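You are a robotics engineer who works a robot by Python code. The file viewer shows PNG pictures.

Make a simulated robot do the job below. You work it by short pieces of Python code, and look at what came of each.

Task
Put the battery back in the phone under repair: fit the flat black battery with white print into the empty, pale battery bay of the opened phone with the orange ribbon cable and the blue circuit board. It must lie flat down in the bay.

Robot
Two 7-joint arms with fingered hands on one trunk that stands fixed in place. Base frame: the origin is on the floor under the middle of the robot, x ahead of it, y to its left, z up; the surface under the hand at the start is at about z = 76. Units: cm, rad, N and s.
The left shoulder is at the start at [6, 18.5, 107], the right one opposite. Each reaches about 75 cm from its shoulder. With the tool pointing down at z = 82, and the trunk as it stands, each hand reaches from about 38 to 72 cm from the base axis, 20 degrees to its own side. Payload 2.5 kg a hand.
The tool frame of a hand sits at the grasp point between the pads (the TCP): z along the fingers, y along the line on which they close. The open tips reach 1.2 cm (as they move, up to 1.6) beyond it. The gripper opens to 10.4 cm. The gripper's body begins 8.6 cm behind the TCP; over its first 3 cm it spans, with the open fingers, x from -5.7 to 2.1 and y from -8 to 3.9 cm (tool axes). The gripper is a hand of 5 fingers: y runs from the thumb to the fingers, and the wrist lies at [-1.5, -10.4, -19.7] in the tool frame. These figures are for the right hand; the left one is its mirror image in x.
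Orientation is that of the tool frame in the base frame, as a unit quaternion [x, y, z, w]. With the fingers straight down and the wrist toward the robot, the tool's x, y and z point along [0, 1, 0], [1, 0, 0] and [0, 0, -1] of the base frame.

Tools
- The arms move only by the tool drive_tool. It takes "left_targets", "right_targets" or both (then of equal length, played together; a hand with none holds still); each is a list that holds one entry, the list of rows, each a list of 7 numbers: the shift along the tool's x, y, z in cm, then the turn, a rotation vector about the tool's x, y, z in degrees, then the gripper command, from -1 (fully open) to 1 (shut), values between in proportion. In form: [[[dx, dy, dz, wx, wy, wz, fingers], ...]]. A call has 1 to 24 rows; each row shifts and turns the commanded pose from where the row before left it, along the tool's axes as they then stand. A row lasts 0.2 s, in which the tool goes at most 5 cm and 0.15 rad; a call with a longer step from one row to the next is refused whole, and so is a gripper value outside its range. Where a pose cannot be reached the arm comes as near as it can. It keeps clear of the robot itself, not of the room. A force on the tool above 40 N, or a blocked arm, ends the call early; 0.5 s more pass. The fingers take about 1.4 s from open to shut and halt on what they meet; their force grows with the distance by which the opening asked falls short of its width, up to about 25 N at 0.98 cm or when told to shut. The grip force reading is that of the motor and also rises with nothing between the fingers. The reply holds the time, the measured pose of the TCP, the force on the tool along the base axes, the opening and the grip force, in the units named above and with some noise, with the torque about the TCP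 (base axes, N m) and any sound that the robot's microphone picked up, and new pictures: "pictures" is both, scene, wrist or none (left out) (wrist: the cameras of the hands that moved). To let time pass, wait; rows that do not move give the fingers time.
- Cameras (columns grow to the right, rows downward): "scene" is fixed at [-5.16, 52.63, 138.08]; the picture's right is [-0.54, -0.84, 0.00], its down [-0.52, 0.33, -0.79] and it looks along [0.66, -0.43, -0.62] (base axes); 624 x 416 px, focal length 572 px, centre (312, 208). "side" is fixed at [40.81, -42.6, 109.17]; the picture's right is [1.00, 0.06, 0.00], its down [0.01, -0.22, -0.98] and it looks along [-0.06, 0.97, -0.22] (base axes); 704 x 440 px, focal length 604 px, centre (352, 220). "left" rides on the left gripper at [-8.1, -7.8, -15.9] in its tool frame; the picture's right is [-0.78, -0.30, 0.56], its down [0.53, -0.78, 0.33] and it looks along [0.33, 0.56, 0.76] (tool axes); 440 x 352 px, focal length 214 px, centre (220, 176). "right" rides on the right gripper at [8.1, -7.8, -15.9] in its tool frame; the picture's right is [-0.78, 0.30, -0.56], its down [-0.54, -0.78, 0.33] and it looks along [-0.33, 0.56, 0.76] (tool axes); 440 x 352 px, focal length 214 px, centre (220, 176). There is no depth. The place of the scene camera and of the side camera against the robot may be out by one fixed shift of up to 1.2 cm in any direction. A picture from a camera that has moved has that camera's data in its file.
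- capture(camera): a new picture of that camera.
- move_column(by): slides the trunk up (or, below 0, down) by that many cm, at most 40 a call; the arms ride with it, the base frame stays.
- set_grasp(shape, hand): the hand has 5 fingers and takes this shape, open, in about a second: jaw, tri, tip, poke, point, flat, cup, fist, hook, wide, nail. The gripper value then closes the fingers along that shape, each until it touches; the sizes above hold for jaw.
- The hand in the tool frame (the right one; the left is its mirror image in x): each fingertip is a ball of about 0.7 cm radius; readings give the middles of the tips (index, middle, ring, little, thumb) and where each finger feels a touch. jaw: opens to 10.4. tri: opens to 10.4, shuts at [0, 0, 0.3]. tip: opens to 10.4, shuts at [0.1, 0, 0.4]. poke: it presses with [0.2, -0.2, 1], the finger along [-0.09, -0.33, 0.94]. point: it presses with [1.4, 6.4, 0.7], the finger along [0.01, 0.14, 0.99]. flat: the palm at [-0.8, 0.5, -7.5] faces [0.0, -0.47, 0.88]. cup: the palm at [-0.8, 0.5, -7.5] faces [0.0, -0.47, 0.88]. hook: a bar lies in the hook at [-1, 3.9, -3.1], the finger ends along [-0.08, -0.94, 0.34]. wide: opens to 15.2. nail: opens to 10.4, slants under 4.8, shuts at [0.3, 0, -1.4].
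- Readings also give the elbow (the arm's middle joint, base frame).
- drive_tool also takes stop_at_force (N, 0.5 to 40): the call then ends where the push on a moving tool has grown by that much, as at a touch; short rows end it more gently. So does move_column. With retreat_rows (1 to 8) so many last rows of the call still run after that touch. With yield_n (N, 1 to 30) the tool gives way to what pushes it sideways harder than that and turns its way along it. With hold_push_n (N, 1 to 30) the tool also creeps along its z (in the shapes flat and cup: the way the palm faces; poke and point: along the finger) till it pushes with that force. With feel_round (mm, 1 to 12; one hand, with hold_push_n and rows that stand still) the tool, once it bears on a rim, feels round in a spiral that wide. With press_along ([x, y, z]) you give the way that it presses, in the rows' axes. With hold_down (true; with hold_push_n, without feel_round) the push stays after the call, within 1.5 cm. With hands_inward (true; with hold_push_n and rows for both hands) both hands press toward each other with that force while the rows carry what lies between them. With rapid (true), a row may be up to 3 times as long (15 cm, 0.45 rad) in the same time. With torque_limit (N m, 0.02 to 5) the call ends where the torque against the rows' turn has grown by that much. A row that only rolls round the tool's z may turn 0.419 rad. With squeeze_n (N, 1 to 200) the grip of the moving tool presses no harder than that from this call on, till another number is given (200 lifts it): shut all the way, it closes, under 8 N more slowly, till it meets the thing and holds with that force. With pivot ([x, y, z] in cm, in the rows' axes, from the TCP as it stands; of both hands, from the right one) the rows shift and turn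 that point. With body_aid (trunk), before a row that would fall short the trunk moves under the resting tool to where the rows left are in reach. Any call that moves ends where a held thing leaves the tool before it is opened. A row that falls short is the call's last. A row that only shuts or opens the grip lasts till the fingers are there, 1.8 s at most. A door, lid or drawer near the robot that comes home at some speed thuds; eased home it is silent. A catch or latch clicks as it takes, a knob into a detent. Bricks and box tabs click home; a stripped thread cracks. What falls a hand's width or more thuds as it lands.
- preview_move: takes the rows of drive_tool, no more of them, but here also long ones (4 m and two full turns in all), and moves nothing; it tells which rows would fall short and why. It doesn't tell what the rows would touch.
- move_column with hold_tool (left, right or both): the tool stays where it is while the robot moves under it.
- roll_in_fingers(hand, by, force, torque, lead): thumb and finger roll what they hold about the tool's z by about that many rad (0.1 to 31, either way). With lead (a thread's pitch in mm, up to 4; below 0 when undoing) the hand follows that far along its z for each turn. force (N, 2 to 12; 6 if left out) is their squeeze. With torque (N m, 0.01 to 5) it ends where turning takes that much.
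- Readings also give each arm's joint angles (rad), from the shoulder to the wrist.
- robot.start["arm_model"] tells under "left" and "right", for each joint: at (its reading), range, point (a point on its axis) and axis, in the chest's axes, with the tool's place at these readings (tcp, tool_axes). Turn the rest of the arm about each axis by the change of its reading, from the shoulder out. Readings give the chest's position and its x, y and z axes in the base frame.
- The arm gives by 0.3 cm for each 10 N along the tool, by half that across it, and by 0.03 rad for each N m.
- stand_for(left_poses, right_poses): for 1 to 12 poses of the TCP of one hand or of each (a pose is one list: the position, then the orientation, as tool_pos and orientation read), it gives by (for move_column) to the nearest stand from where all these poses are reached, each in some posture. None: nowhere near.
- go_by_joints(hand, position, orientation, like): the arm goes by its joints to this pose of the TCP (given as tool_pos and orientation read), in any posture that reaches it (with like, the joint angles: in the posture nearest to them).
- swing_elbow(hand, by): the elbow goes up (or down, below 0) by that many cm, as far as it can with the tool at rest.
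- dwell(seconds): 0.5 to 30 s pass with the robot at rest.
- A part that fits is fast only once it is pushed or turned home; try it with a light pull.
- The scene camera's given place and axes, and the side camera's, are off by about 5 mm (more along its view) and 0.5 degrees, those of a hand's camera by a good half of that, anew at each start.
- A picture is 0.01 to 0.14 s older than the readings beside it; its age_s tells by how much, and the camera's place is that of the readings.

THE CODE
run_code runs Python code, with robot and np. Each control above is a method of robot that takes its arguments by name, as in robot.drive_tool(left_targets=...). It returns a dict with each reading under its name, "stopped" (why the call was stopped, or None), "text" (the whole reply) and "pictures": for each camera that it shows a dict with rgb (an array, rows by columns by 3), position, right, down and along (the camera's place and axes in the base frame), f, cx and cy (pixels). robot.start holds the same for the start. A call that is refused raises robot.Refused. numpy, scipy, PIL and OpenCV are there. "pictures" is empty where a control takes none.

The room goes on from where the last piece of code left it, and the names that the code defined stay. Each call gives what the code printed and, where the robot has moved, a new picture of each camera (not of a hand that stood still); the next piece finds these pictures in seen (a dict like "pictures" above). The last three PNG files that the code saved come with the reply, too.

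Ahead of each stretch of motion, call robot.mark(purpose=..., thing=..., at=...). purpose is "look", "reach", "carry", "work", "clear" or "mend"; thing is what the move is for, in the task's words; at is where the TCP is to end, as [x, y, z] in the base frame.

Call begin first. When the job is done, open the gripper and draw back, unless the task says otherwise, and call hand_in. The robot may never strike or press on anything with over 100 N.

Request:
begin()

```text
The code runs in /workdir/runs/start0.
t: 0.0
left_tool_pos: [26.38, 35.44, 103.05]
left_orientation: [0.707, 0.707, 0.0, 0.0]
left_force: [-0.6, 0.6, -0.3]
left_moment: [0.0, -0.04, 0.03]
left_width: 10.35
left_finger_force: 0.0
left_shape: jaw
left_fingertips: [[-0.57, 5.82, 0.3], [1.1, 5.87, 0.43], [2.83, 6.04, -0.04], [4.35, 5.72, -1.91], [0.05, -5.82, 0.19]]
left_joint angles: [1.173, 2.26, -0.634, 2.258, 2.046, -1.222, 0.213]
left_elbow: [-8.31, 39.92, 114.69]
right_tool_pos: [42.96, 5.6, 98.47]
right_orientation: [0.708, 0.706, 0.001, -0.001]
right_force: [-0.1, -1.0, 0.8]
right_moment: [0.04, 0.03, 0.02]
right_width: 10.36
right_finger_force: 0.0
right_shape: jaw
right_fingertips: [[0.64, 5.82, 0.27], [-1.06, 5.88, 0.37], [-2.85, 5.88, -0.03], [-4.3, 5.67, -1.9], [0.0, -5.87, 0.12]]
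right_joint angles: [1.955, 0.194, -1.546, 1.778, -1.831, 1.595, -1.56]
right_elbow: [30.93, -21.68, 117.2]
trunk travel left (down, up): [-62.5, 22.5]
chest position: [0.2, 0.27, 107.12]
chest axes: [[1.0, -0.0002, -0.0022], [0.0002, 1.0, -0.0019], [0.0022, 0.0019, 1.0]]
at 0 s; pictures: scene, right, left, side
```

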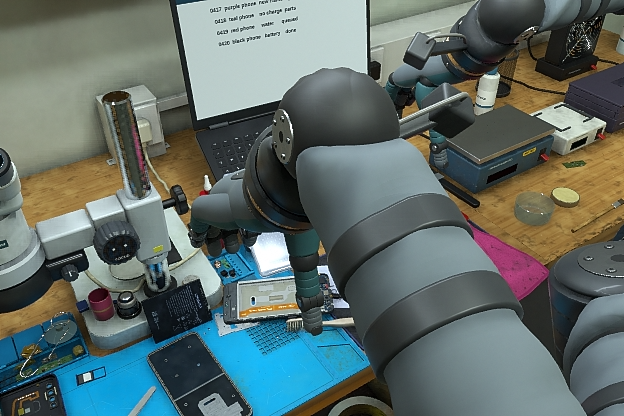

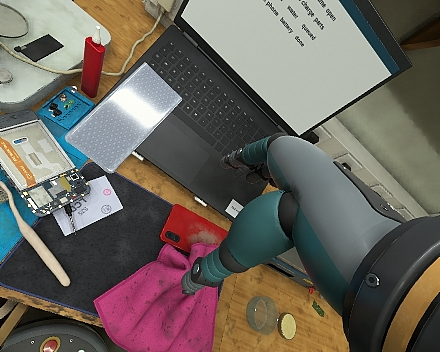

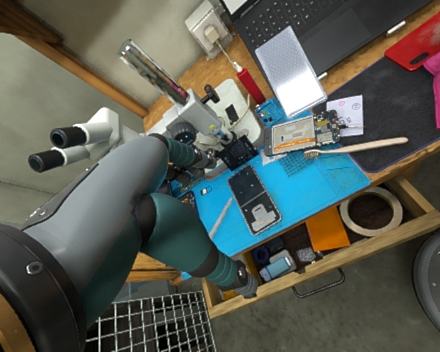

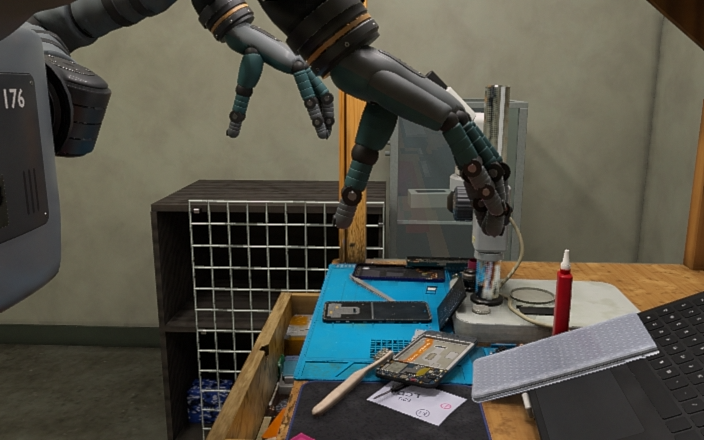

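```python
from PIL import Image
import cv2, json
P=robot.start['pictures']
for k,v in P.items():
    print(k,{a:(np.round(b,4).tolist() if a!='rgb' else b.shape) for a,b in v.items()})
def crop(p,box,s,name,grid=None):
    im=Image.fromarray(p['rgb']).crop(box)
    im=im.resize((im.width*s,im.height*s),Image.BICUBIC)
    if grid:
        from PIL import ImageDraw
        d=ImageDraw.Draw(im)
        for x in range((box[0]//grid+1)*grid,box[2],grid):
            d.line([((x-box[0]+.5)*s,0),((x-box[0]+.5)*s,8)],fill=(255,255,0)); d.text(((x-box[0])*s,9),str(x),fill=(255,255,0))
        for y in range((box[1]//grid+1)*grid,box[3],grid):
            d.line([(0,(y-box[1]+.5)*s),(8,(y-box[1]+.5)*s)],fill=(255,255,0)); d.text((10,(y-box[1])*s-4),str(y),fill=(255,255,0))
    im.save(name)
crop(P['scene'],(120,230,360,380),5,'a.png',10)
crop(P['side'],(350,250,530,410),6,'b.png',10)
crop(P['left'],(200,85,380,225),6,'c.png',10)
print({k:v for k,v in robot.start.items() if k not in('pictures','text')})
```

```text
scene {'position': [-5.16, 52.63, 138.08], 'right': [-0.5412, -0.8409, 0.0], 'down': [-0.5174, 0.333, -0.7883], 'along': [0.6629, -0.4266, -0.6153], 'f': 571.5, 'cx': 312.0, 'cy': 208.0, 'age_s': 0.077, 'rgb': (416, 624, 3)}
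right {'position': [34.81, 13.68, 114.39], 'right': [0.2953, -0.7761, 0.5571], 'down': [-0.7774, -0.5342, -0.332], 'along': [0.5553, -0.335, -0.7612], 'f': 214.5, 'cx': 220.0, 'cy': 176.0, 'age_s': 0.079, 'rgb': (352, 440, 3)}
left {'position': [18.5, 27.36, 119.13], 'right': [-0.2956, -0.7757, -0.5574], 'down': [-0.7777, 0.5343, -0.3311], 'along': [0.5547, 0.3357, -0.7613], 'f': 214.5, 'cx': 220.0, 'cy': 176.0, 'age_s': 0.104, 'rgb': (352, 440, 3)}
side {'position': [40.81, -42.6, 109.17], 'right': [0.9981, 0.0618, 0.0], 'down': [0.0136, -0.2196, -0.9755], 'along': [-0.0603, 0.9736, -0.22], 'f': 604.4, 'cx': 352.0, 'cy': 220.0, 'age_s': 0.088, 'rgb': (440, 704, 3)}
{'stopped': None, 't': 0.0, 'left_tool_pos': [26.38, 35.44, 103.05], 'left_orientation': [0.707, 0.707, 0.0, 0.0], 'left_force': [-0.6, 0.6, -0.3], 'left_moment': [0.0, -0.04, 0.03], 'left_width': 10.35, 'left_finger_force': 0.0, 'left_shape': 'jaw', 'left_fingertips': [[-0.57, 5.82, 0.3], [1.1, 5.87, 0.43], [2.83, 6.04, -0.04], [4.35, 5.72, -1.91], [0.05, -5.82, 0.19]], 'left_joint angles': [1.173, 2.26, -0.634, 2.258, 2.046, -1.222, 0.213], 'left_elbow': [-8.31, 39.92, 114.69], 'right_tool_pos': [42.96, 5.6, 98.47], 'right_orientation': [0.708, 0.706, 0.001, -0.001], 'right_force': [-0.1, -1.0, 0.8], 'right_moment': [0.04, 0.03, 0.02], 'right_width': 10.36, 'right_finger_force': 0.0, 'right_shape': 'jaw', 'right_fingertips': [[0.64, 5.82, 0.27], [-1.06, 5.88, 0.37], [-2.85, 5.88, -0.03], [-4.3, 5.67, -1.9], [0.0, -5.87, 0.12]], 'right_joint angles': [1.955, 0.194, -1.546, 1.778, -1.831, 1.595, -1.56], 'right_elbow': [30.93, -21.68, 117.2], 'trunk travel left (down, up)': [-62.5, 22.5], 'chest position': [0.2, 0.27, 107.12], 'chest axes': [[1.0, -0.0002, -0.0022], [0.0002, 1.0, -0.0019], [0.0022, 0.0019, 1.0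]], 'arm_model': {'left': {'at': [1.17269, 2.2595, -0.63373, 2.25828, 2.04465, -1.22103, 0.21345], 'range': [[-1.15192, 2.96706], [-0.40143, 2.56563], [-2.56563, 2.56563], [0.03491, 2.51327], [-2.86234, 2.86234], [-2.00713, 2.00713], [-3.00197, 3.00197]], 'point': [[5.77, 12.27, 0.03], [5.77, 18.29, 0.04], [1.02, 24.54, 2.04], [-8.6, 39.88, 7.84], [-0.92, 39.92, 11.24], [15.35, 36.46, 16.14], [18.68, 36.47, 11.76]], 'axis': [[0.0, -1.0, -0.0019], [0.3856, -0.0018, 0.9226], [0.5864, -0.7716, -0.2466], [0.3456, 0.5136, -0.7853], [-0.9383, 0.1996, -0.2824], [-0.1681, -0.9769, -0.1318], [-0.6054, -0.0032, 0.7959]], 'slides': [False, False, False, False, False, False, False], 'tcp': [25.88, 35.03, -3.54], 'tool_axes': [[-0.0005, 1.0, 0.0036], [1.0, 0.0005, 0.0045], [0.0045, 0.0036, -1.0]]}, 'right': {'at': [1.95425, 0.19303, -1.54671, 1.77797, -1.83015, 1.59558, -1.56085], 'range': [[-1.15192, 2.96706], [-0.40143, 2.56563], [-2.56563, 2.56563], [0.03491, 2.51327], [-2.86234, 2.86234], [-2.00713, 2.00713], [-3.00197, 3.00197]], 'point': [[5.77, -12.69, -0.02], [5.77, -18.71, -0.03], [13.13, -20.26, 2.96], [30.66, -21.94, 10.12], [32.32, -13.76, 11.03], [31.94, 3.58, 11.35], [35.27, 3.59, 6.98]], 'axis': [[0.0, -1.0, -0.0019], [0.3761, 0.0018, -0.9266], [0.9094, -0.1925, 0.3688], [-0.3803, -0.0255, 0.9245], [-0.0221, 0.9996, 0.0185], [-0.7961, -0.0064, -0.6051], [0.6051, 0.0032, -0.7961]], 'slides': [False, False, False, False, False, False, False], 'tcp': [42.47, 5.16, -8.32], 'tool_axes': [[0.0009, 1.0, 0.0047], [1.0, -0.0009, 0.0041], [0.0041, 0.0047, -1.0]]}}}
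at 0 s; pictures: a.png, b.png, c.png
```

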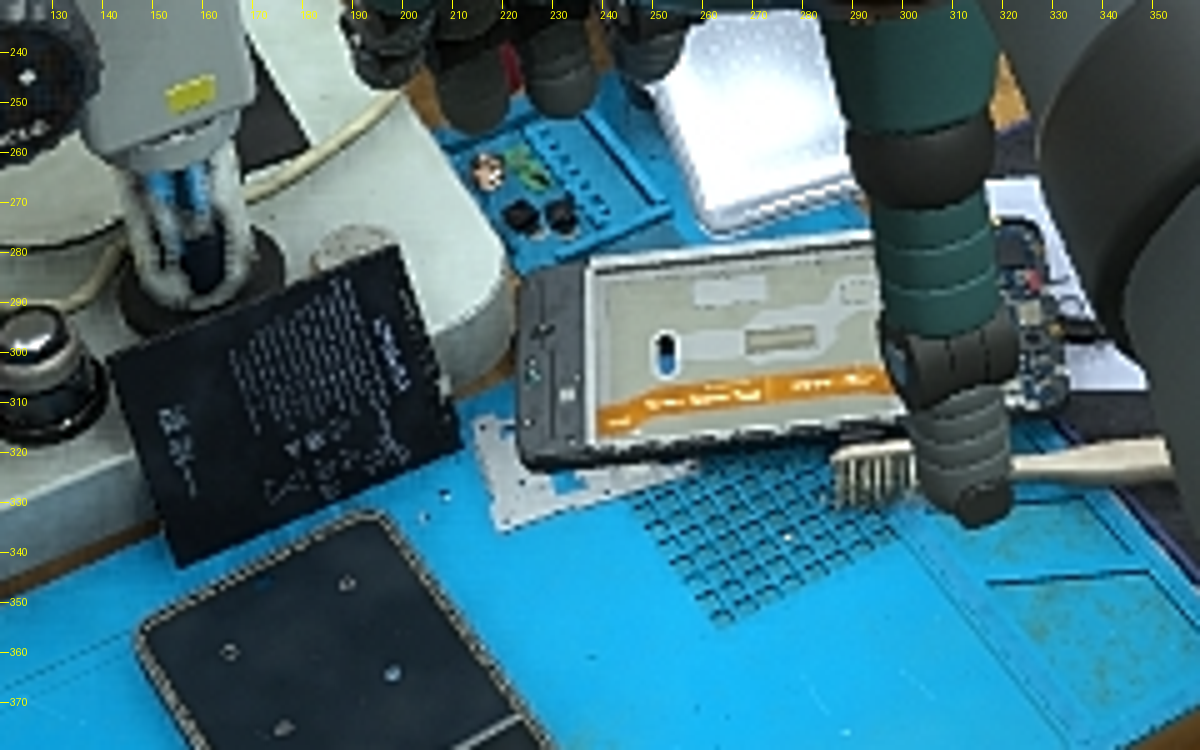

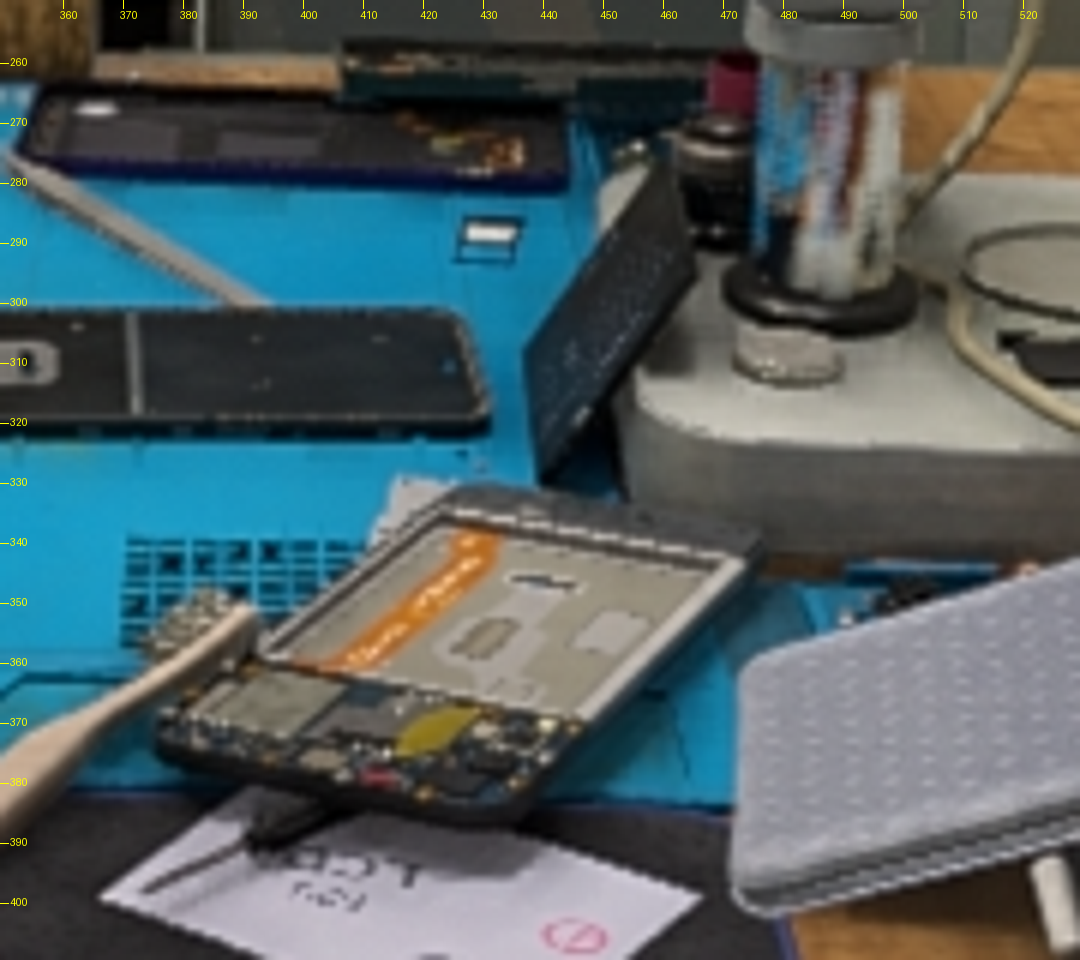

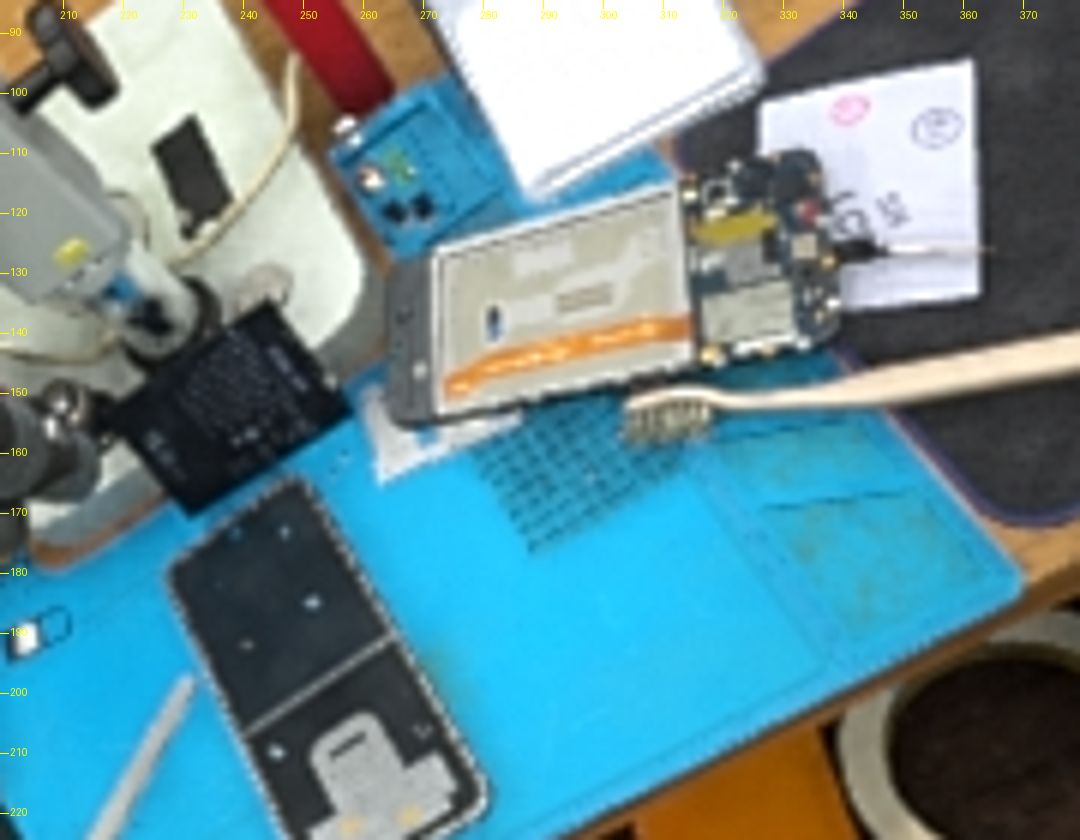

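```python
def avg(cam,n=6):
    ps=[robot.capture(camera=cam)['pictures'][cam] for i in range(n)]
    p=dict(ps[0]); p['rgb']=np.mean([q['rgb'].astype(float) for q in ps],0).round().astype(np.uint8)
    for k in ('position','right','down','along'): p[k]=np.mean([q[k] for q in ps],0)
    return p
A={c:avg(c) for c in ('scene','side','left','right')}
for k,v in A.items():
    print(k,{a:(np.round(b,4).tolist() if a!='rgb' else b.shape) for a,b in v.items()})
crop(A['right'],(0,80,140,240),7,'a.png',10)
def gam(p,g=0.55):
    q=dict(p); q['rgb']=(255*(p['rgb']/255.)**g).astype(np.uint8); return q
crop(gam(A['scene']),(130,265,230,355),11,'b.png',5)
crop(gam(A['side']),(420,265,490,345),12,'c.png',5)
```

```text
scene {'position': [-5.16, 52.63, 138.08], 'right': [-0.5412, -0.8409, 0.0], 'down': [-0.5174, 0.333, -0.7883], 'along': [0.6629, -0.4266, -0.6153], 'f': 571.5, 'cx': 312.0, 'cy': 208.0, 'age_s': 0.077, 'rgb': (416, 624, 3)}
side {'position': [40.81, -42.6, 109.17], 'right': [0.9981, 0.0618, 0.0], 'down': [0.0136, -0.2196, -0.9755], 'along': [-0.0603, 0.9736, -0.22], 'f': 604.4, 'cx': 352.0, 'cy': 220.0, 'age_s': 0.088, 'rgb': (440, 704, 3)}
left {'position': [18.5, 27.36, 119.13], 'right': [-0.2956, -0.7757, -0.5574], 'down': [-0.7777, 0.5343, -0.3311], 'along': [0.5547, 0.3357, -0.7613], 'f': 214.5, 'cx': 220.0, 'cy': 176.0, 'age_s': 0.104, 'rgb': (352, 440, 3)}
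right {'position': [34.81, 13.68, 114.39], 'right': [0.2953, -0.7761, 0.5571], 'down': [-0.7774, -0.5342, -0.332], 'along': [0.5553, -0.335, -0.7612], 'f': 214.5, 'cx': 220.0, 'cy': 176.0, 'age_s': 0.079, 'rgb': (352, 440, 3)}
at 0 s; pictures: a.png, b.png, c.png
```

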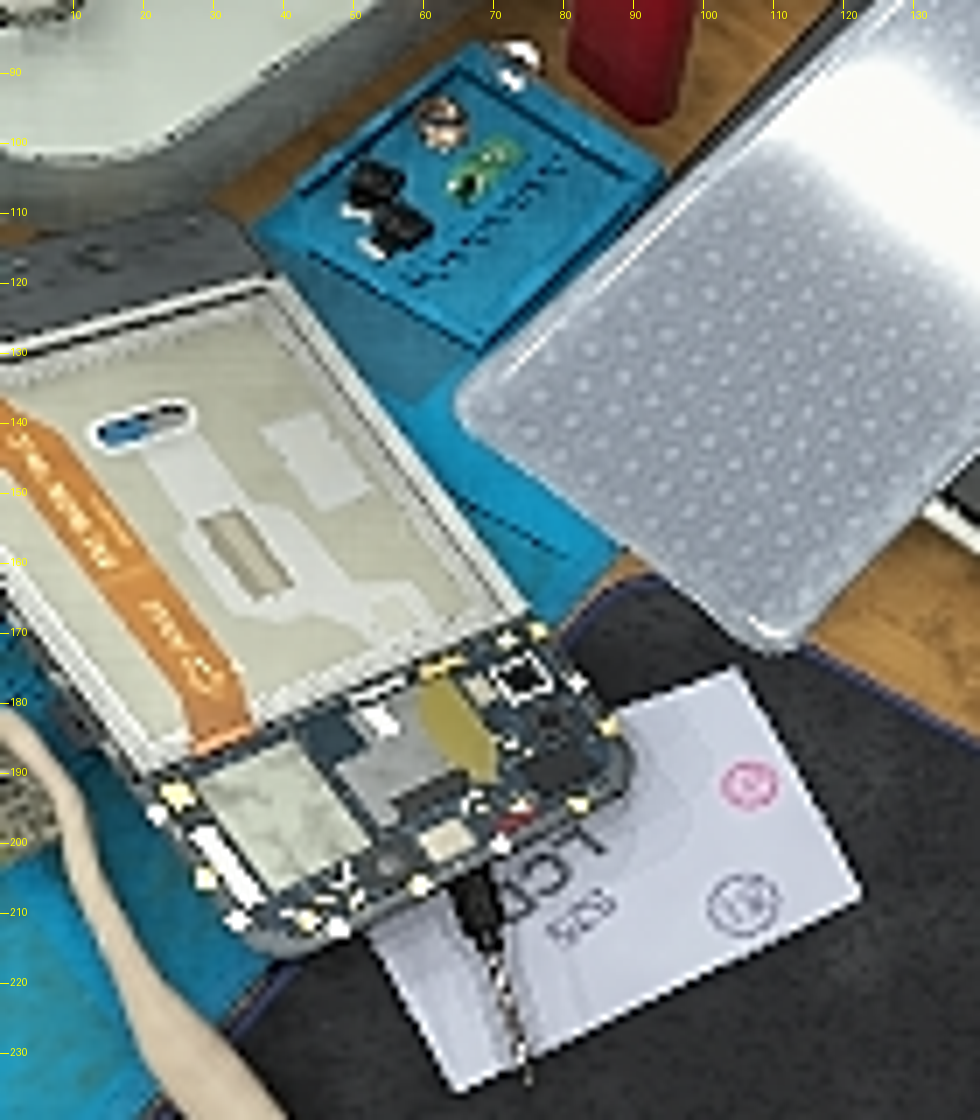

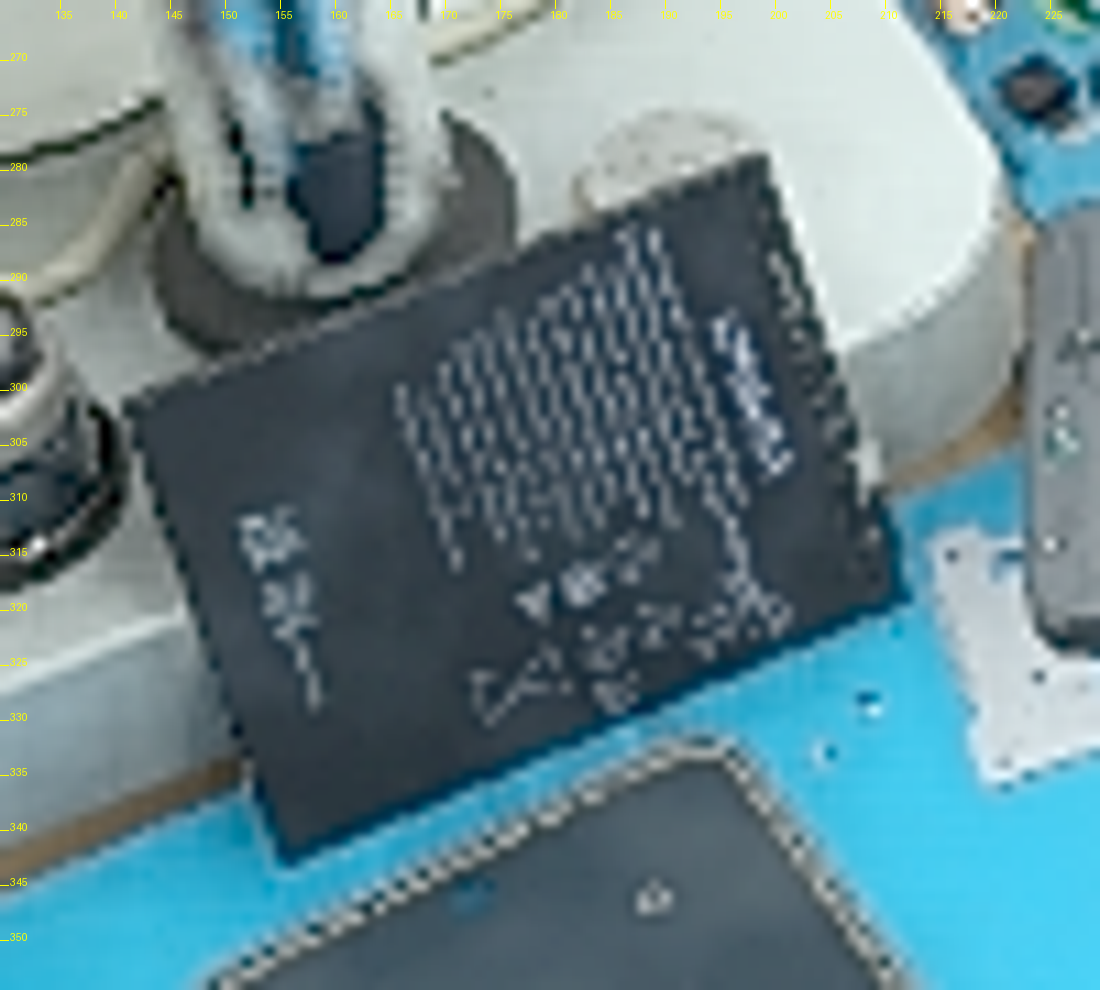

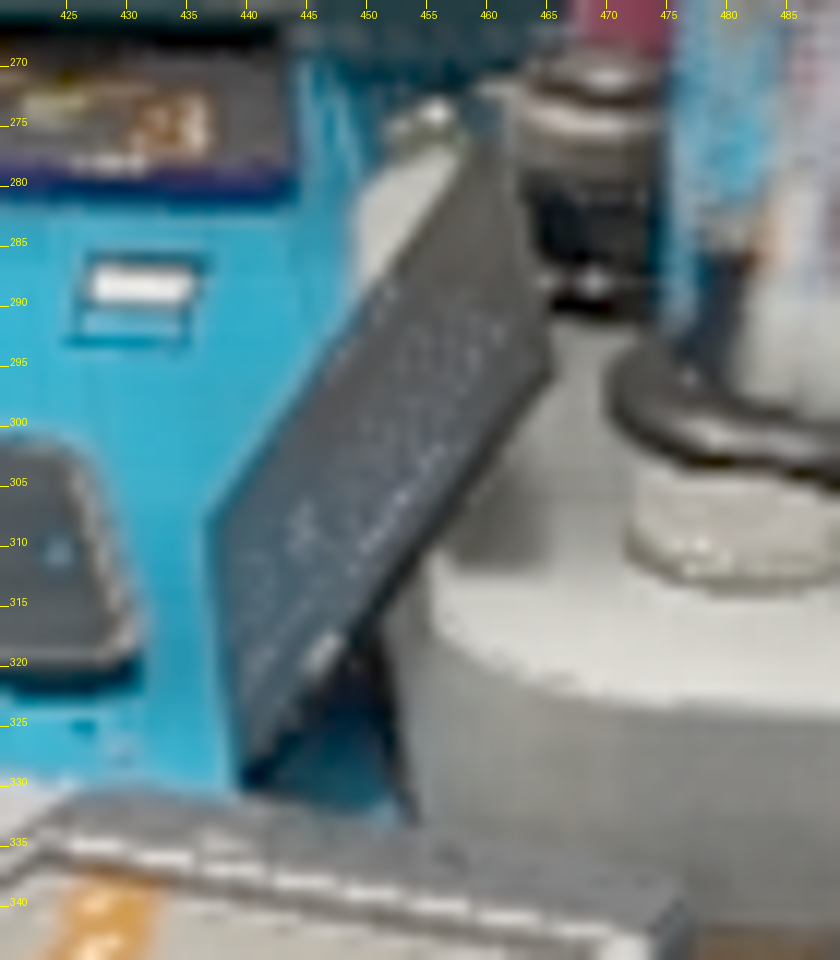

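```python
crop(A['scene'],(210,262,345,342),9,'a.png',5)
crop(A['side'],(360,322,490,412),9,'b.png',5)
crop(gam(A['left'],0.75),(210,100,370,185),8,'c.png',5)
```

```text
at 0 s; pictures: a.png, b.png, c.png
```

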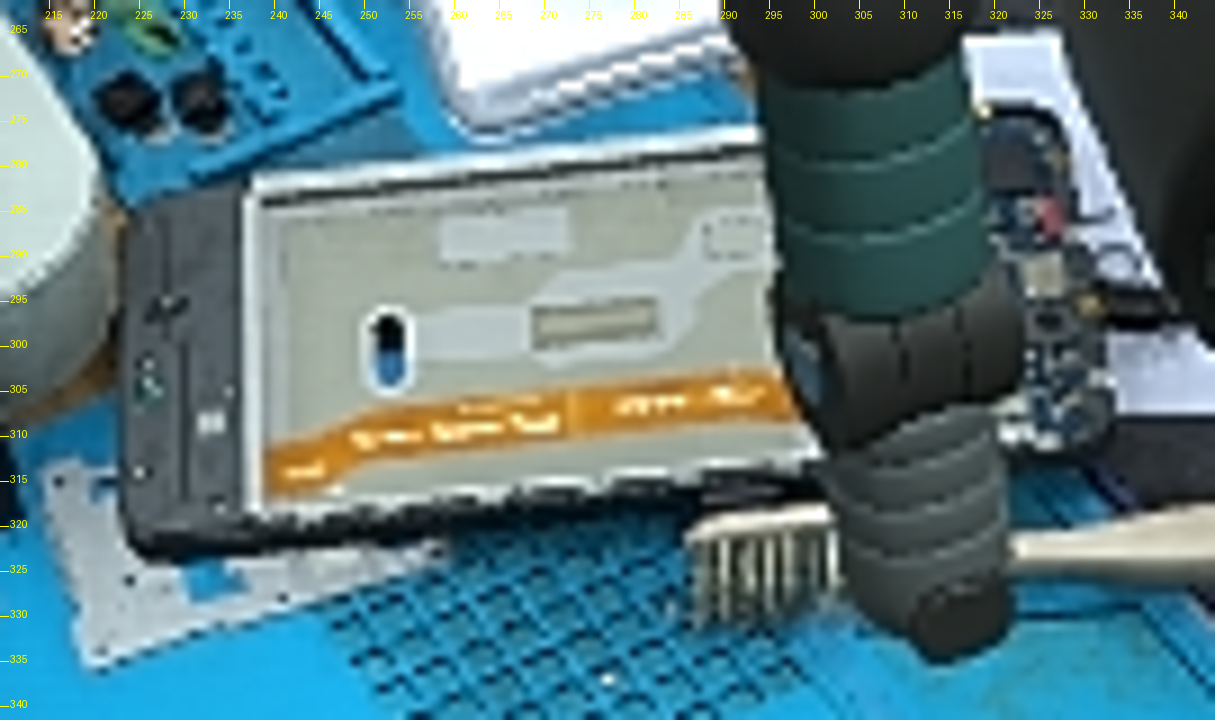

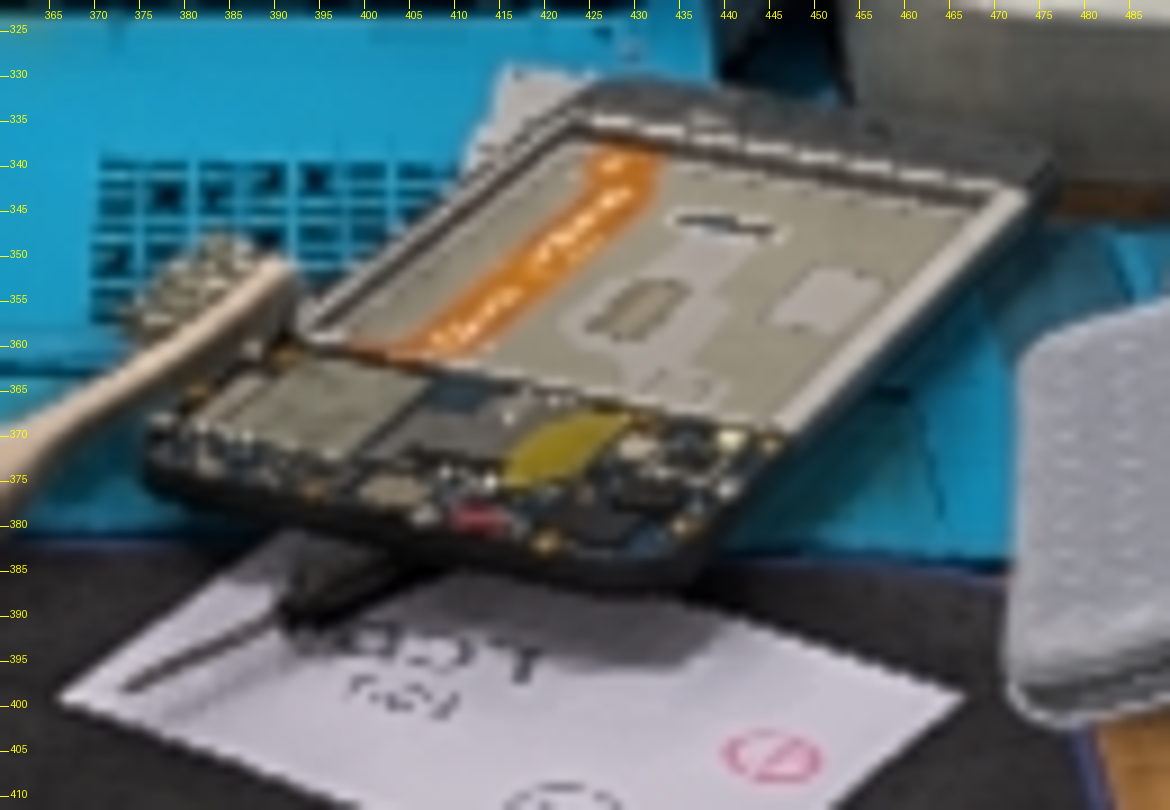

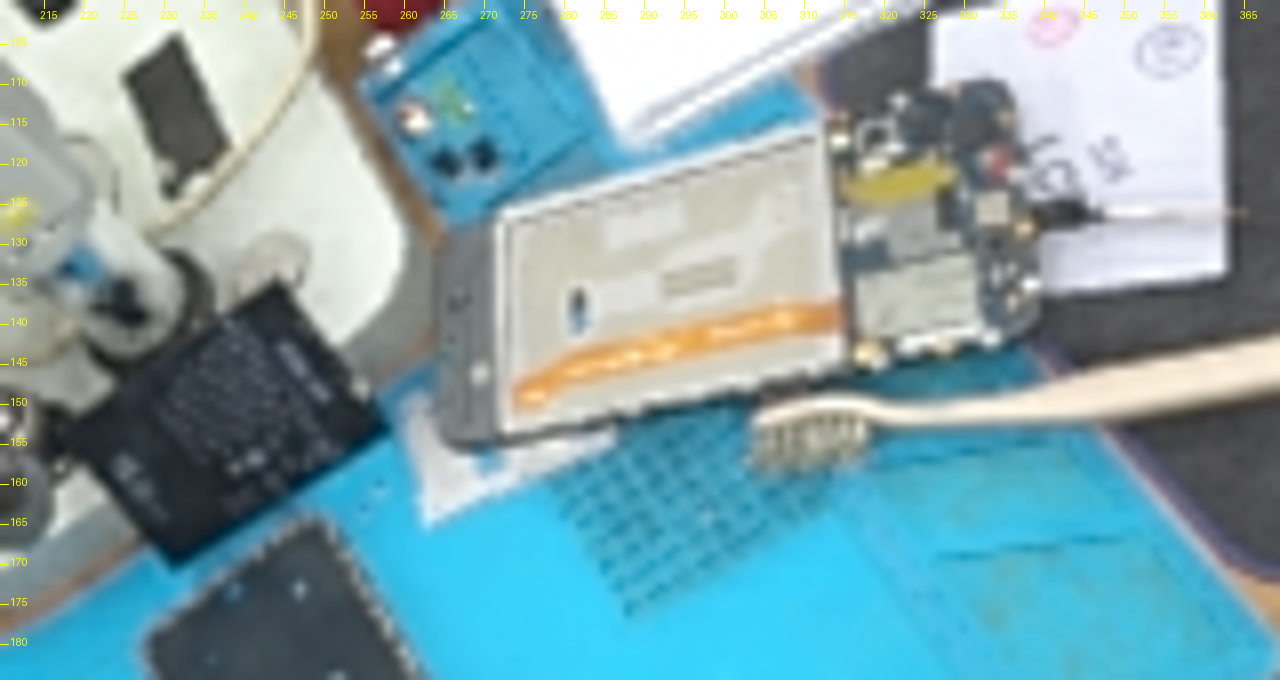

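```python
from scipy.spatial.transform import Rotation as Rot
from scipy.optimize import least_squares
def cc(o,s): return lambda x,y:(o[0]+x/s,o[1]+y/s)
sa=cc((210,262),9); sb=cc((130,265),11); db=cc((360,322),9); dc=cc((420,265),12); lc=cc((210,100),8); l1=cc((200,85),6); ra=cc((0,80),7)
OBS={
'oval':dict(scene=sa(389,349),side=db(726,225),left=lc(579,311),right=ra(142,426)),
'rect':dict(scene=sa(595,323),side=db(638,309),left=lc(699,277),right=ra(245,554)),
'patch':dict(scene=sa(505,236),side=db(829,301),right=ra(316,461)),
'red':dict(scene=sa(1047,217),side=db(477,519),left=lc(999,161),right=ra(514,820)),
'chip':dict(scene=sa(1043,273),side=db(393,490),left=lc(992,208),right=ra(446,840)),
'gold':dict(scene=sa(1090,303),side=db(314,490),left=lc(1024,228),right=ra(420,885)),
'c_df':dict(scene=sa(248,177),side=db(1027,193),left=lc(497,210),right=ra(283,278)),
'c_dn':dict(scene=sa(250,518),side=db(575,115),left=lc(503,431)),
'c_bf':dict(side=db(790,432),left=lc(825,120),right=ra(527,610)),
'c_bn':dict(side=db(297,335),left=lc(845,368),right=ra(143,772)),
'pap1':dict(side=db(57,698),left=lc(1228,272),right=ra(457,1093)),
'pap2':dict(side=db(965,695),left=l1(760,102),right=ra(738,667)),
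'pap3':dict(left=l1(972,60),right=ra(862,897),scene=sa(1060,32)),
'pink':dict(side=db(772,757),left=lc(1053,26),right=ra(749,785)),
'plate':dict(scene=sa(88,671),left=lc(427,526),side=db(505,65)),
'b_tr':dict(scene=sb(765,153),side=dc(548,368),left=lc(279,280)),
'b_tl':dict(scene=sb(120,400),side=dc(480,130),left=lc(55,440)),
'b_bl':dict(scene=sb(284,868),side=dc(208,520),left=lc(174,570)),
'b_br':dict(scene=sb(910,598),side=dc(242,785),left=lc(390,428)),
'blk1':dict(scene=sa(127,100),left=lc(446,162),right=ra(375,183)),
'blk2':dict(scene=sa(200,100),left=lc(483,156),right=ra(402,227)),
'cop':dict(scene=sa(68,28),left=lc(414,117),right=ra(441,123)),
}
def camR(p): return np.array([p['right'],p['down'],p['along']],float)
def proj(p,X):
    X=np.asarray(X,float); c=(X-np.array(p['position']))@camR(p).T
    return np.stack([p['cx']+p['f']*c[...,0]/c[...,2],p['cy']+p['f']*c[...,1]/c[...,2]],-1)
def ray(p,uv):
    d=camR(p).T@np.array([(uv[0]-p['cx'])/p['f'],(uv[1]-p['cy'])/p['f'],1]); return np.array(p['position'],float),d/np.linalg.norm(d)
def tri(cams,o):
    M=np.zeros((3,3));b=np.zeros(3)
    for k,uv in o.items():
        c,d=ray(cams[k],uv); Q=np.eye(3)-np.outer(d,d); M+=Q;b+=Q@c
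    return np.linalg.solve(M,b)
def onz(p,uv,z):
    c,d=ray(p,uv); return c+d*(z-c[2])/d[2]
def adj(p,d):
    q=dict(p); R=camR(p)@Rot.from_rotvec(d[3:]).as_matrix().T
    q['position']=np.array(p['position'])+d[:3]; q['right'],q['down'],q['along']=R; return q
for n,o in OBS.items():
    X=tri(A,o); print(n,X.round(2),{k:(proj(A[k],X)-uv).round(1).tolist() for k,uv in o.items()})
def BA(cams,OBS):
    names=list(cams); pts=list(OBS)
    X0=np.array([tri(cams,OBS[n]) for n in pts])
    def f(x):
        r=[];D=x[:6*len(names)].reshape(-1,6);X=x[6*len(names):].reshape(-1,3)
        C={k:adj(cams[k],D[i]) for i,k in enumerate(names)}
        for i,k in enumerate(names):
            fixed=k in('scene','side')
            r+=list(D[i,:3]/(0.8 if fixed else 0.2))+list(D[i,3:]/np.radians(0.4 if fixed else 0.25))
        for j,n in enumerate(pts):
            for k,uv in OBS[n].items(): r+=list((proj(C[k],X[j])-uv)/0.5)
        return np.array(r)
    s=least_squares(f,np.r_[np.zeros(6*len(names)),X0.ravel()],loss='soft_l1',f_scale=1.5)
    D=s.x[:6*len(names)].reshape(-1,6)
    return {k:adj(cams[k],D[i]) for i,k in enumerate(names)},dict(zip(pts,s.x[6*len(names):].reshape(-1,3))),D
C,X,D=BA(A,OBS)
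print(D[:,:3].round(2),np.degrees(D[:,3:]).round(2))
for n,o in OBS.items(): print(n,X[n].round(2),{k:(proj(C[k],X[n])-uv).round(1).tolist() for k,uv in o.items()})
```

```text
oval [47.58 28.52 76.7 ] {'scene': [1.9, -2.8], 'side': [0.1, 1.5], 'left': [-0.2, 2.2], 'right': [-0.3, -2.0]}
rect [46.18 25.48 76.85] {'scene': [1.9, -3.0], 'side': [0.2, 1.4], 'left': [-0.4, 2.4], 'right': [-0.3, -1.7]}
patch [48.61 26.   76.69] {'scene': [0.7, -1.3], 'side': [-1.2, 2.1], 'right': [-1.4, -1.7]}
red [43.72 18.34 77.43] {'scene': [1.8, -2.9], 'side': [-0.0, 1.3], 'left': [-0.4, 2.5], 'right': [-0.2, -1.7]}
chip [42.74 19.1  77.39] {'scene': [1.7, -2.8], 'side': [0.2, 1.3], 'left': [-0.3, 2.3], 'right': [-0.5, -1.5]}
gold [41.74 18.9  77.47] {'scene': [1.5, -2.9], 'side': [-0.1, 1.3], 'left': [-0.3, 2.3], 'right': [-0.3, -1.5]}
c_df [51.82 28.82 77.18] {'scene': [2.1, -2.7], 'side': [0.5, 1.3], 'left': [0.1, 2.4], 'right': [-0.6, -2.5]}
c_dn [45.7  32.1  76.75] {'scene': [1.1, -3.3], 'side': [0.3, 1.3], 'left': [-0.7, 2.0]}
c_bf [47.64 20.47 77.88] {'side': [-0.4, -0.7], 'left': [0.4, 0.9], 'right': [1.3, -0.9]}
c_bn [41.47 23.68 77.38] {'side': [-0.8, -0.0], 'left': [0.2, 0.2], 'right': [0.9, -1.0]}
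pap1 [38.69 15.9  76.45] {'side': [-0.2, -0.5], 'left': [0.3, 0.6], 'right': [0.9, -0.7]}
pap2 [49.39 16.57 76.5 ] {'side': [-0.3, -0.6], 'left': [0.6, 0.9], 'right': [1.0, -1.1]}
pap3 [47.66 12.14 74.53] {'left': [-8.4, 4.6], 'right': [-0.4, -9.2], 'scene': [18.4, 0.5]}
pink [46.96 14.82 76.6 ] {'side': [-0.4, -0.6], 'left': [0.5, 0.8], 'right': [1.0, -0.9]}
plate [44.83 35.38 76.12] {'scene': [1.0, -3.3], 'left': [-0.7, 1.9], 'side': [0.3, 1.3]}
b_tr [51.3  34.79 81.38] {'scene': [1.2, -2.7], 'side': [0.4, 1.0], 'left': [-0.7, 1.8]}
b_tl [51.5  43.12 81.44] {'scene': [1.7, -2.4], 'side': [0.5, 1.1], 'left': [-0.9, 1.5]}
b_bl [48.38 43.15 76.24] {'scene': [1.4, -4.1], 'side': [0.8, 1.4], 'left': [-0.6, 2.4]}
b_br [48.14 34.91 76.29] {'scene': [0.8, -3.8], 'side': [0.8, 1.0], 'left': [-0.2, 2.4]}
blk1 [55.79 29.38 75.76] {'scene': [1.3, -1.6], 'left': [-0.1, 2.3], 'right': [1.5, -1.3]}
blk2 [55.15 28.34 75.73] {'scene': [1.1, -1.6], 'left': [-0.0, 2.1], 'right': [1.4, -1.1]}
cop [58.13 29.45 75.73] {'scene': [0.9, -2.1], 'left': [0.0, 2.4], 'right': [1.5, -0.9]}
[[ 0.35 -0.17 -0.18]
 [ 0.01 -0.19  0.01]
 [-0.06  0.03 -0.1 ]
 [ 0.04 -0.    0.12]] [[-0.2  -0.14 -0.38]
 [-0.03 -0.09  0.13]
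 [ 0.09  0.28  0.09]
 [ 0.05 -0.09 -0.01]]
oval [47.46 28.32 76.88] {'scene': [0.0, 0.1], 'side': [-0.0, -0.0], 'left': [0.2, 0.1], 'right': [0.0, -0.2]}
rect [46.06 25.32 77.  ] {'scene': [0.0, -0.0], 'side': [0.1, -0.1], 'left': [0.0, 0.3], 'right': [0.0, 0.1]}
patch [48.56 25.64 77.02] {'scene': [-0.4, -0.0], 'side': [-0.6, 0.0], 'right': [0.4, -0.1]}
red [43.64 18.2  77.54] {'scene': [-0.0, -0.1], 'side': [-0.0, -0.0], 'left': [0.1, 0.2], 'right': [0.1, -0.1]}
chip [42.66 18.96 77.5 ] {'scene': [-0.1, -0.0], 'side': [0.2, -0.0], 'left': [0.3, 0.0], 'right': [-0.1, 0.1]}
gold [41.67 18.76 77.57] {'scene': [-0.3, -0.0], 'side': [0.0, -0.1], 'left': [0.2, 0.1], 'right': [0.1, 0.2]}
c_df [51.66 28.6  77.36] {'scene': [0.3, 0.1], 'side': [0.2, -0.0], 'left': [0.5, 0.2], 'right': [-0.1, -0.5]}
c_dn [45.53 31.83 76.92] {'scene': [-0.1, -0.2], 'side': [-0.1, 0.1], 'left': [-0.0, 0.0]}
c_bf [47.64 20.6  77.63] {'side': [0.0, -0.1], 'left': [-0.2, 0.1], 'right': [0.1, 0.2]}
c_bn [41.45 23.8  77.17] {'side': [-0.2, 0.2], 'left': [-0.4, -0.6], 'right': [-0.1, 0.1]}
pap1 [38.65 15.98 76.19] {'side': [0.1, 0.0], 'left': [-0.2, -0.2], 'right': [-0.1, 0.4]}
pap2 [49.39 16.67 76.25] {'side': [0.0, 0.0], 'left': [0.1, -0.0], 'right': [-0.1, -0.1]}
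pap3 [46.   11.44 76.23] {'left': [-0.4, -0.0], 'right': [-0.0, -0.6], 'scene': [25.7, 0.2]}
pink [46.96 14.91 76.35] {'side': [-0.0, 0.0], 'left': [-0.0, -0.1], 'right': [-0.1, 0.0]}
plate [44.65 35.08 76.31] {'scene': [-0.1, -0.1], 'left': [0.0, -0.1], 'side': [-0.1, 0.1]}
b_tr [51.1  34.48 81.56] {'scene': [-0.0, 0.2], 'side': [-0.0, -0.1], 'left': [-0.0, -0.4]}
b_tl [51.28 42.76 81.66] {'scene': [0.3, 0.7], 'side': [0.2, -0.2], 'left': [-0.4, -0.6]}
b_bl [48.12 42.84 76.44] {'scene': [0.1, -0.3], 'side': [0.0, 0.1], 'left': [-0.1, 0.8]}
b_br [47.91 34.6  76.44] {'scene': [-0.2, -0.3], 'side': [0.0, -0.0], 'left': [0.6, 0.6]}
blk1 [55.22 29.18 76.52] {'scene': [0.1, 0.1], 'left': [-0.0, -0.0], 'right': [0.0, -0.1]}
blk2 [54.6  28.14 76.49] {'scene': [-0.1, 0.0], 'left': [0.0, -0.2], 'right': [-0.1, 0.1]}
cop [57.5  29.24 76.5 ] {'scene': [-0.2, -0.3], 'left': [0.1, 0.1], 'right': [-0.1, 0.3]}
at 0 s; pictures: none, as the robot has not moved
```

```python
def unit(v): v=np.asarray(v,float); return v/np.linalg.norm(v)
K=[X[k] for k in('c_df','c_dn','c_bf','c_bn')]
Pc=np.mean(K,0); Pl=unit(K[0]+K[1]-K[2]-K[3]); Pw=unit(K[0]+K[2]-K[1]-K[3]); Pn=unit(np.cross(Pw,Pl)); Pw=np.cross(Pl,Pn)
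print(Pc,Pw,Pl,Pn)
for k in('oval','rect','patch','red','chip','gold','c_df','c_dn','c_bf','c_bn'): print(k,(np.array([Pw,Pl,Pn])@(X[k]-Pc)).round(2))
from PIL import ImageDraw
def rect(p,O,ex,ey,hx,hy,s=60,g=1.0):
    u=(np.arange(int(2*hx*s))+.5)/s-hx; v=hy-(np.arange(int(2*hy*s))+.5)/s
    U,V=np.meshgrid(u,v); W=O+U[...,None]*ex+V[...,None]*ey
    uv=(proj(p,W)-.5).astype(np.float32)
    im=cv2.remap(p['rgb'],uv[...,0],uv[...,1],cv2.INTER_CUBIC)
    im=Image.fromarray((255*(im/255.)**g).astype(np.uint8)); d=ImageDraw.Draw(im)
    for x in np.arange(-int(hx),int(hx)+.1,1):
        d.line([((x+hx)*s,0),((x+hx)*s,10)],fill=(255,0,0)); d.text(((x+hx)*s+2,10),'%d'%x,fill=(255,0,0))
    for y in np.arange(-int(hy),int(hy)+.1,1):
        d.line([(0,(hy-y)*s),(10,(hy-y)*s)],fill=(255,0,0)); d.text((12,(hy-y)*s-5),'%d'%y,fill=(255,0,0))
    return im
def cat(ims,name,n=2):
    w=max(i.width for i in ims);h=max(i.height for i in ims)
    o=Image.new('RGB',(w*n,h*((len(ims)+n-1)//n)))
    for j,i in enumerate(ims): o.paste(i,((j%n)*w,(j//n)*h))
    o.save(name)
cat([rect(C[k],Pc,Pl,-Pw,6,4.5,60) for k in('scene','side','left','right')],'a.png')
crop(gam(A['scene'],.8),(0,70,240,370),4,'b.png',10)
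crop(gam(A['side'],.8),(390,60,560,340),4,'c.png',10)
```

```text
[46.5685023  26.20589193 77.27020186] [ 0.89166138 -0.44825163  0.06332824] [ 0.45059217  0.89227023 -0.02864513] [-0.04366568  0.05407697  0.99758157]
oval [-0.18  2.3  -0.32]
rect [-0.07 -1.01 -0.3 ]
patch [ 2.01  0.4  -0.36]
red [ 0.99 -8.47 -0.04]
chip [-0.22 -8.23  0.01]
gold [-1.01 -8.86  0.11]
c_df [ 3.47  4.43 -0.  ]
c_dn [-3.47  4.56  0.  ]
c_bf [ 3.49 -4.54  0.  ]
c_bn [-3.49 -4.45 -0.  ]
at 0 s; pictures: a.png, b.png, c.png
```

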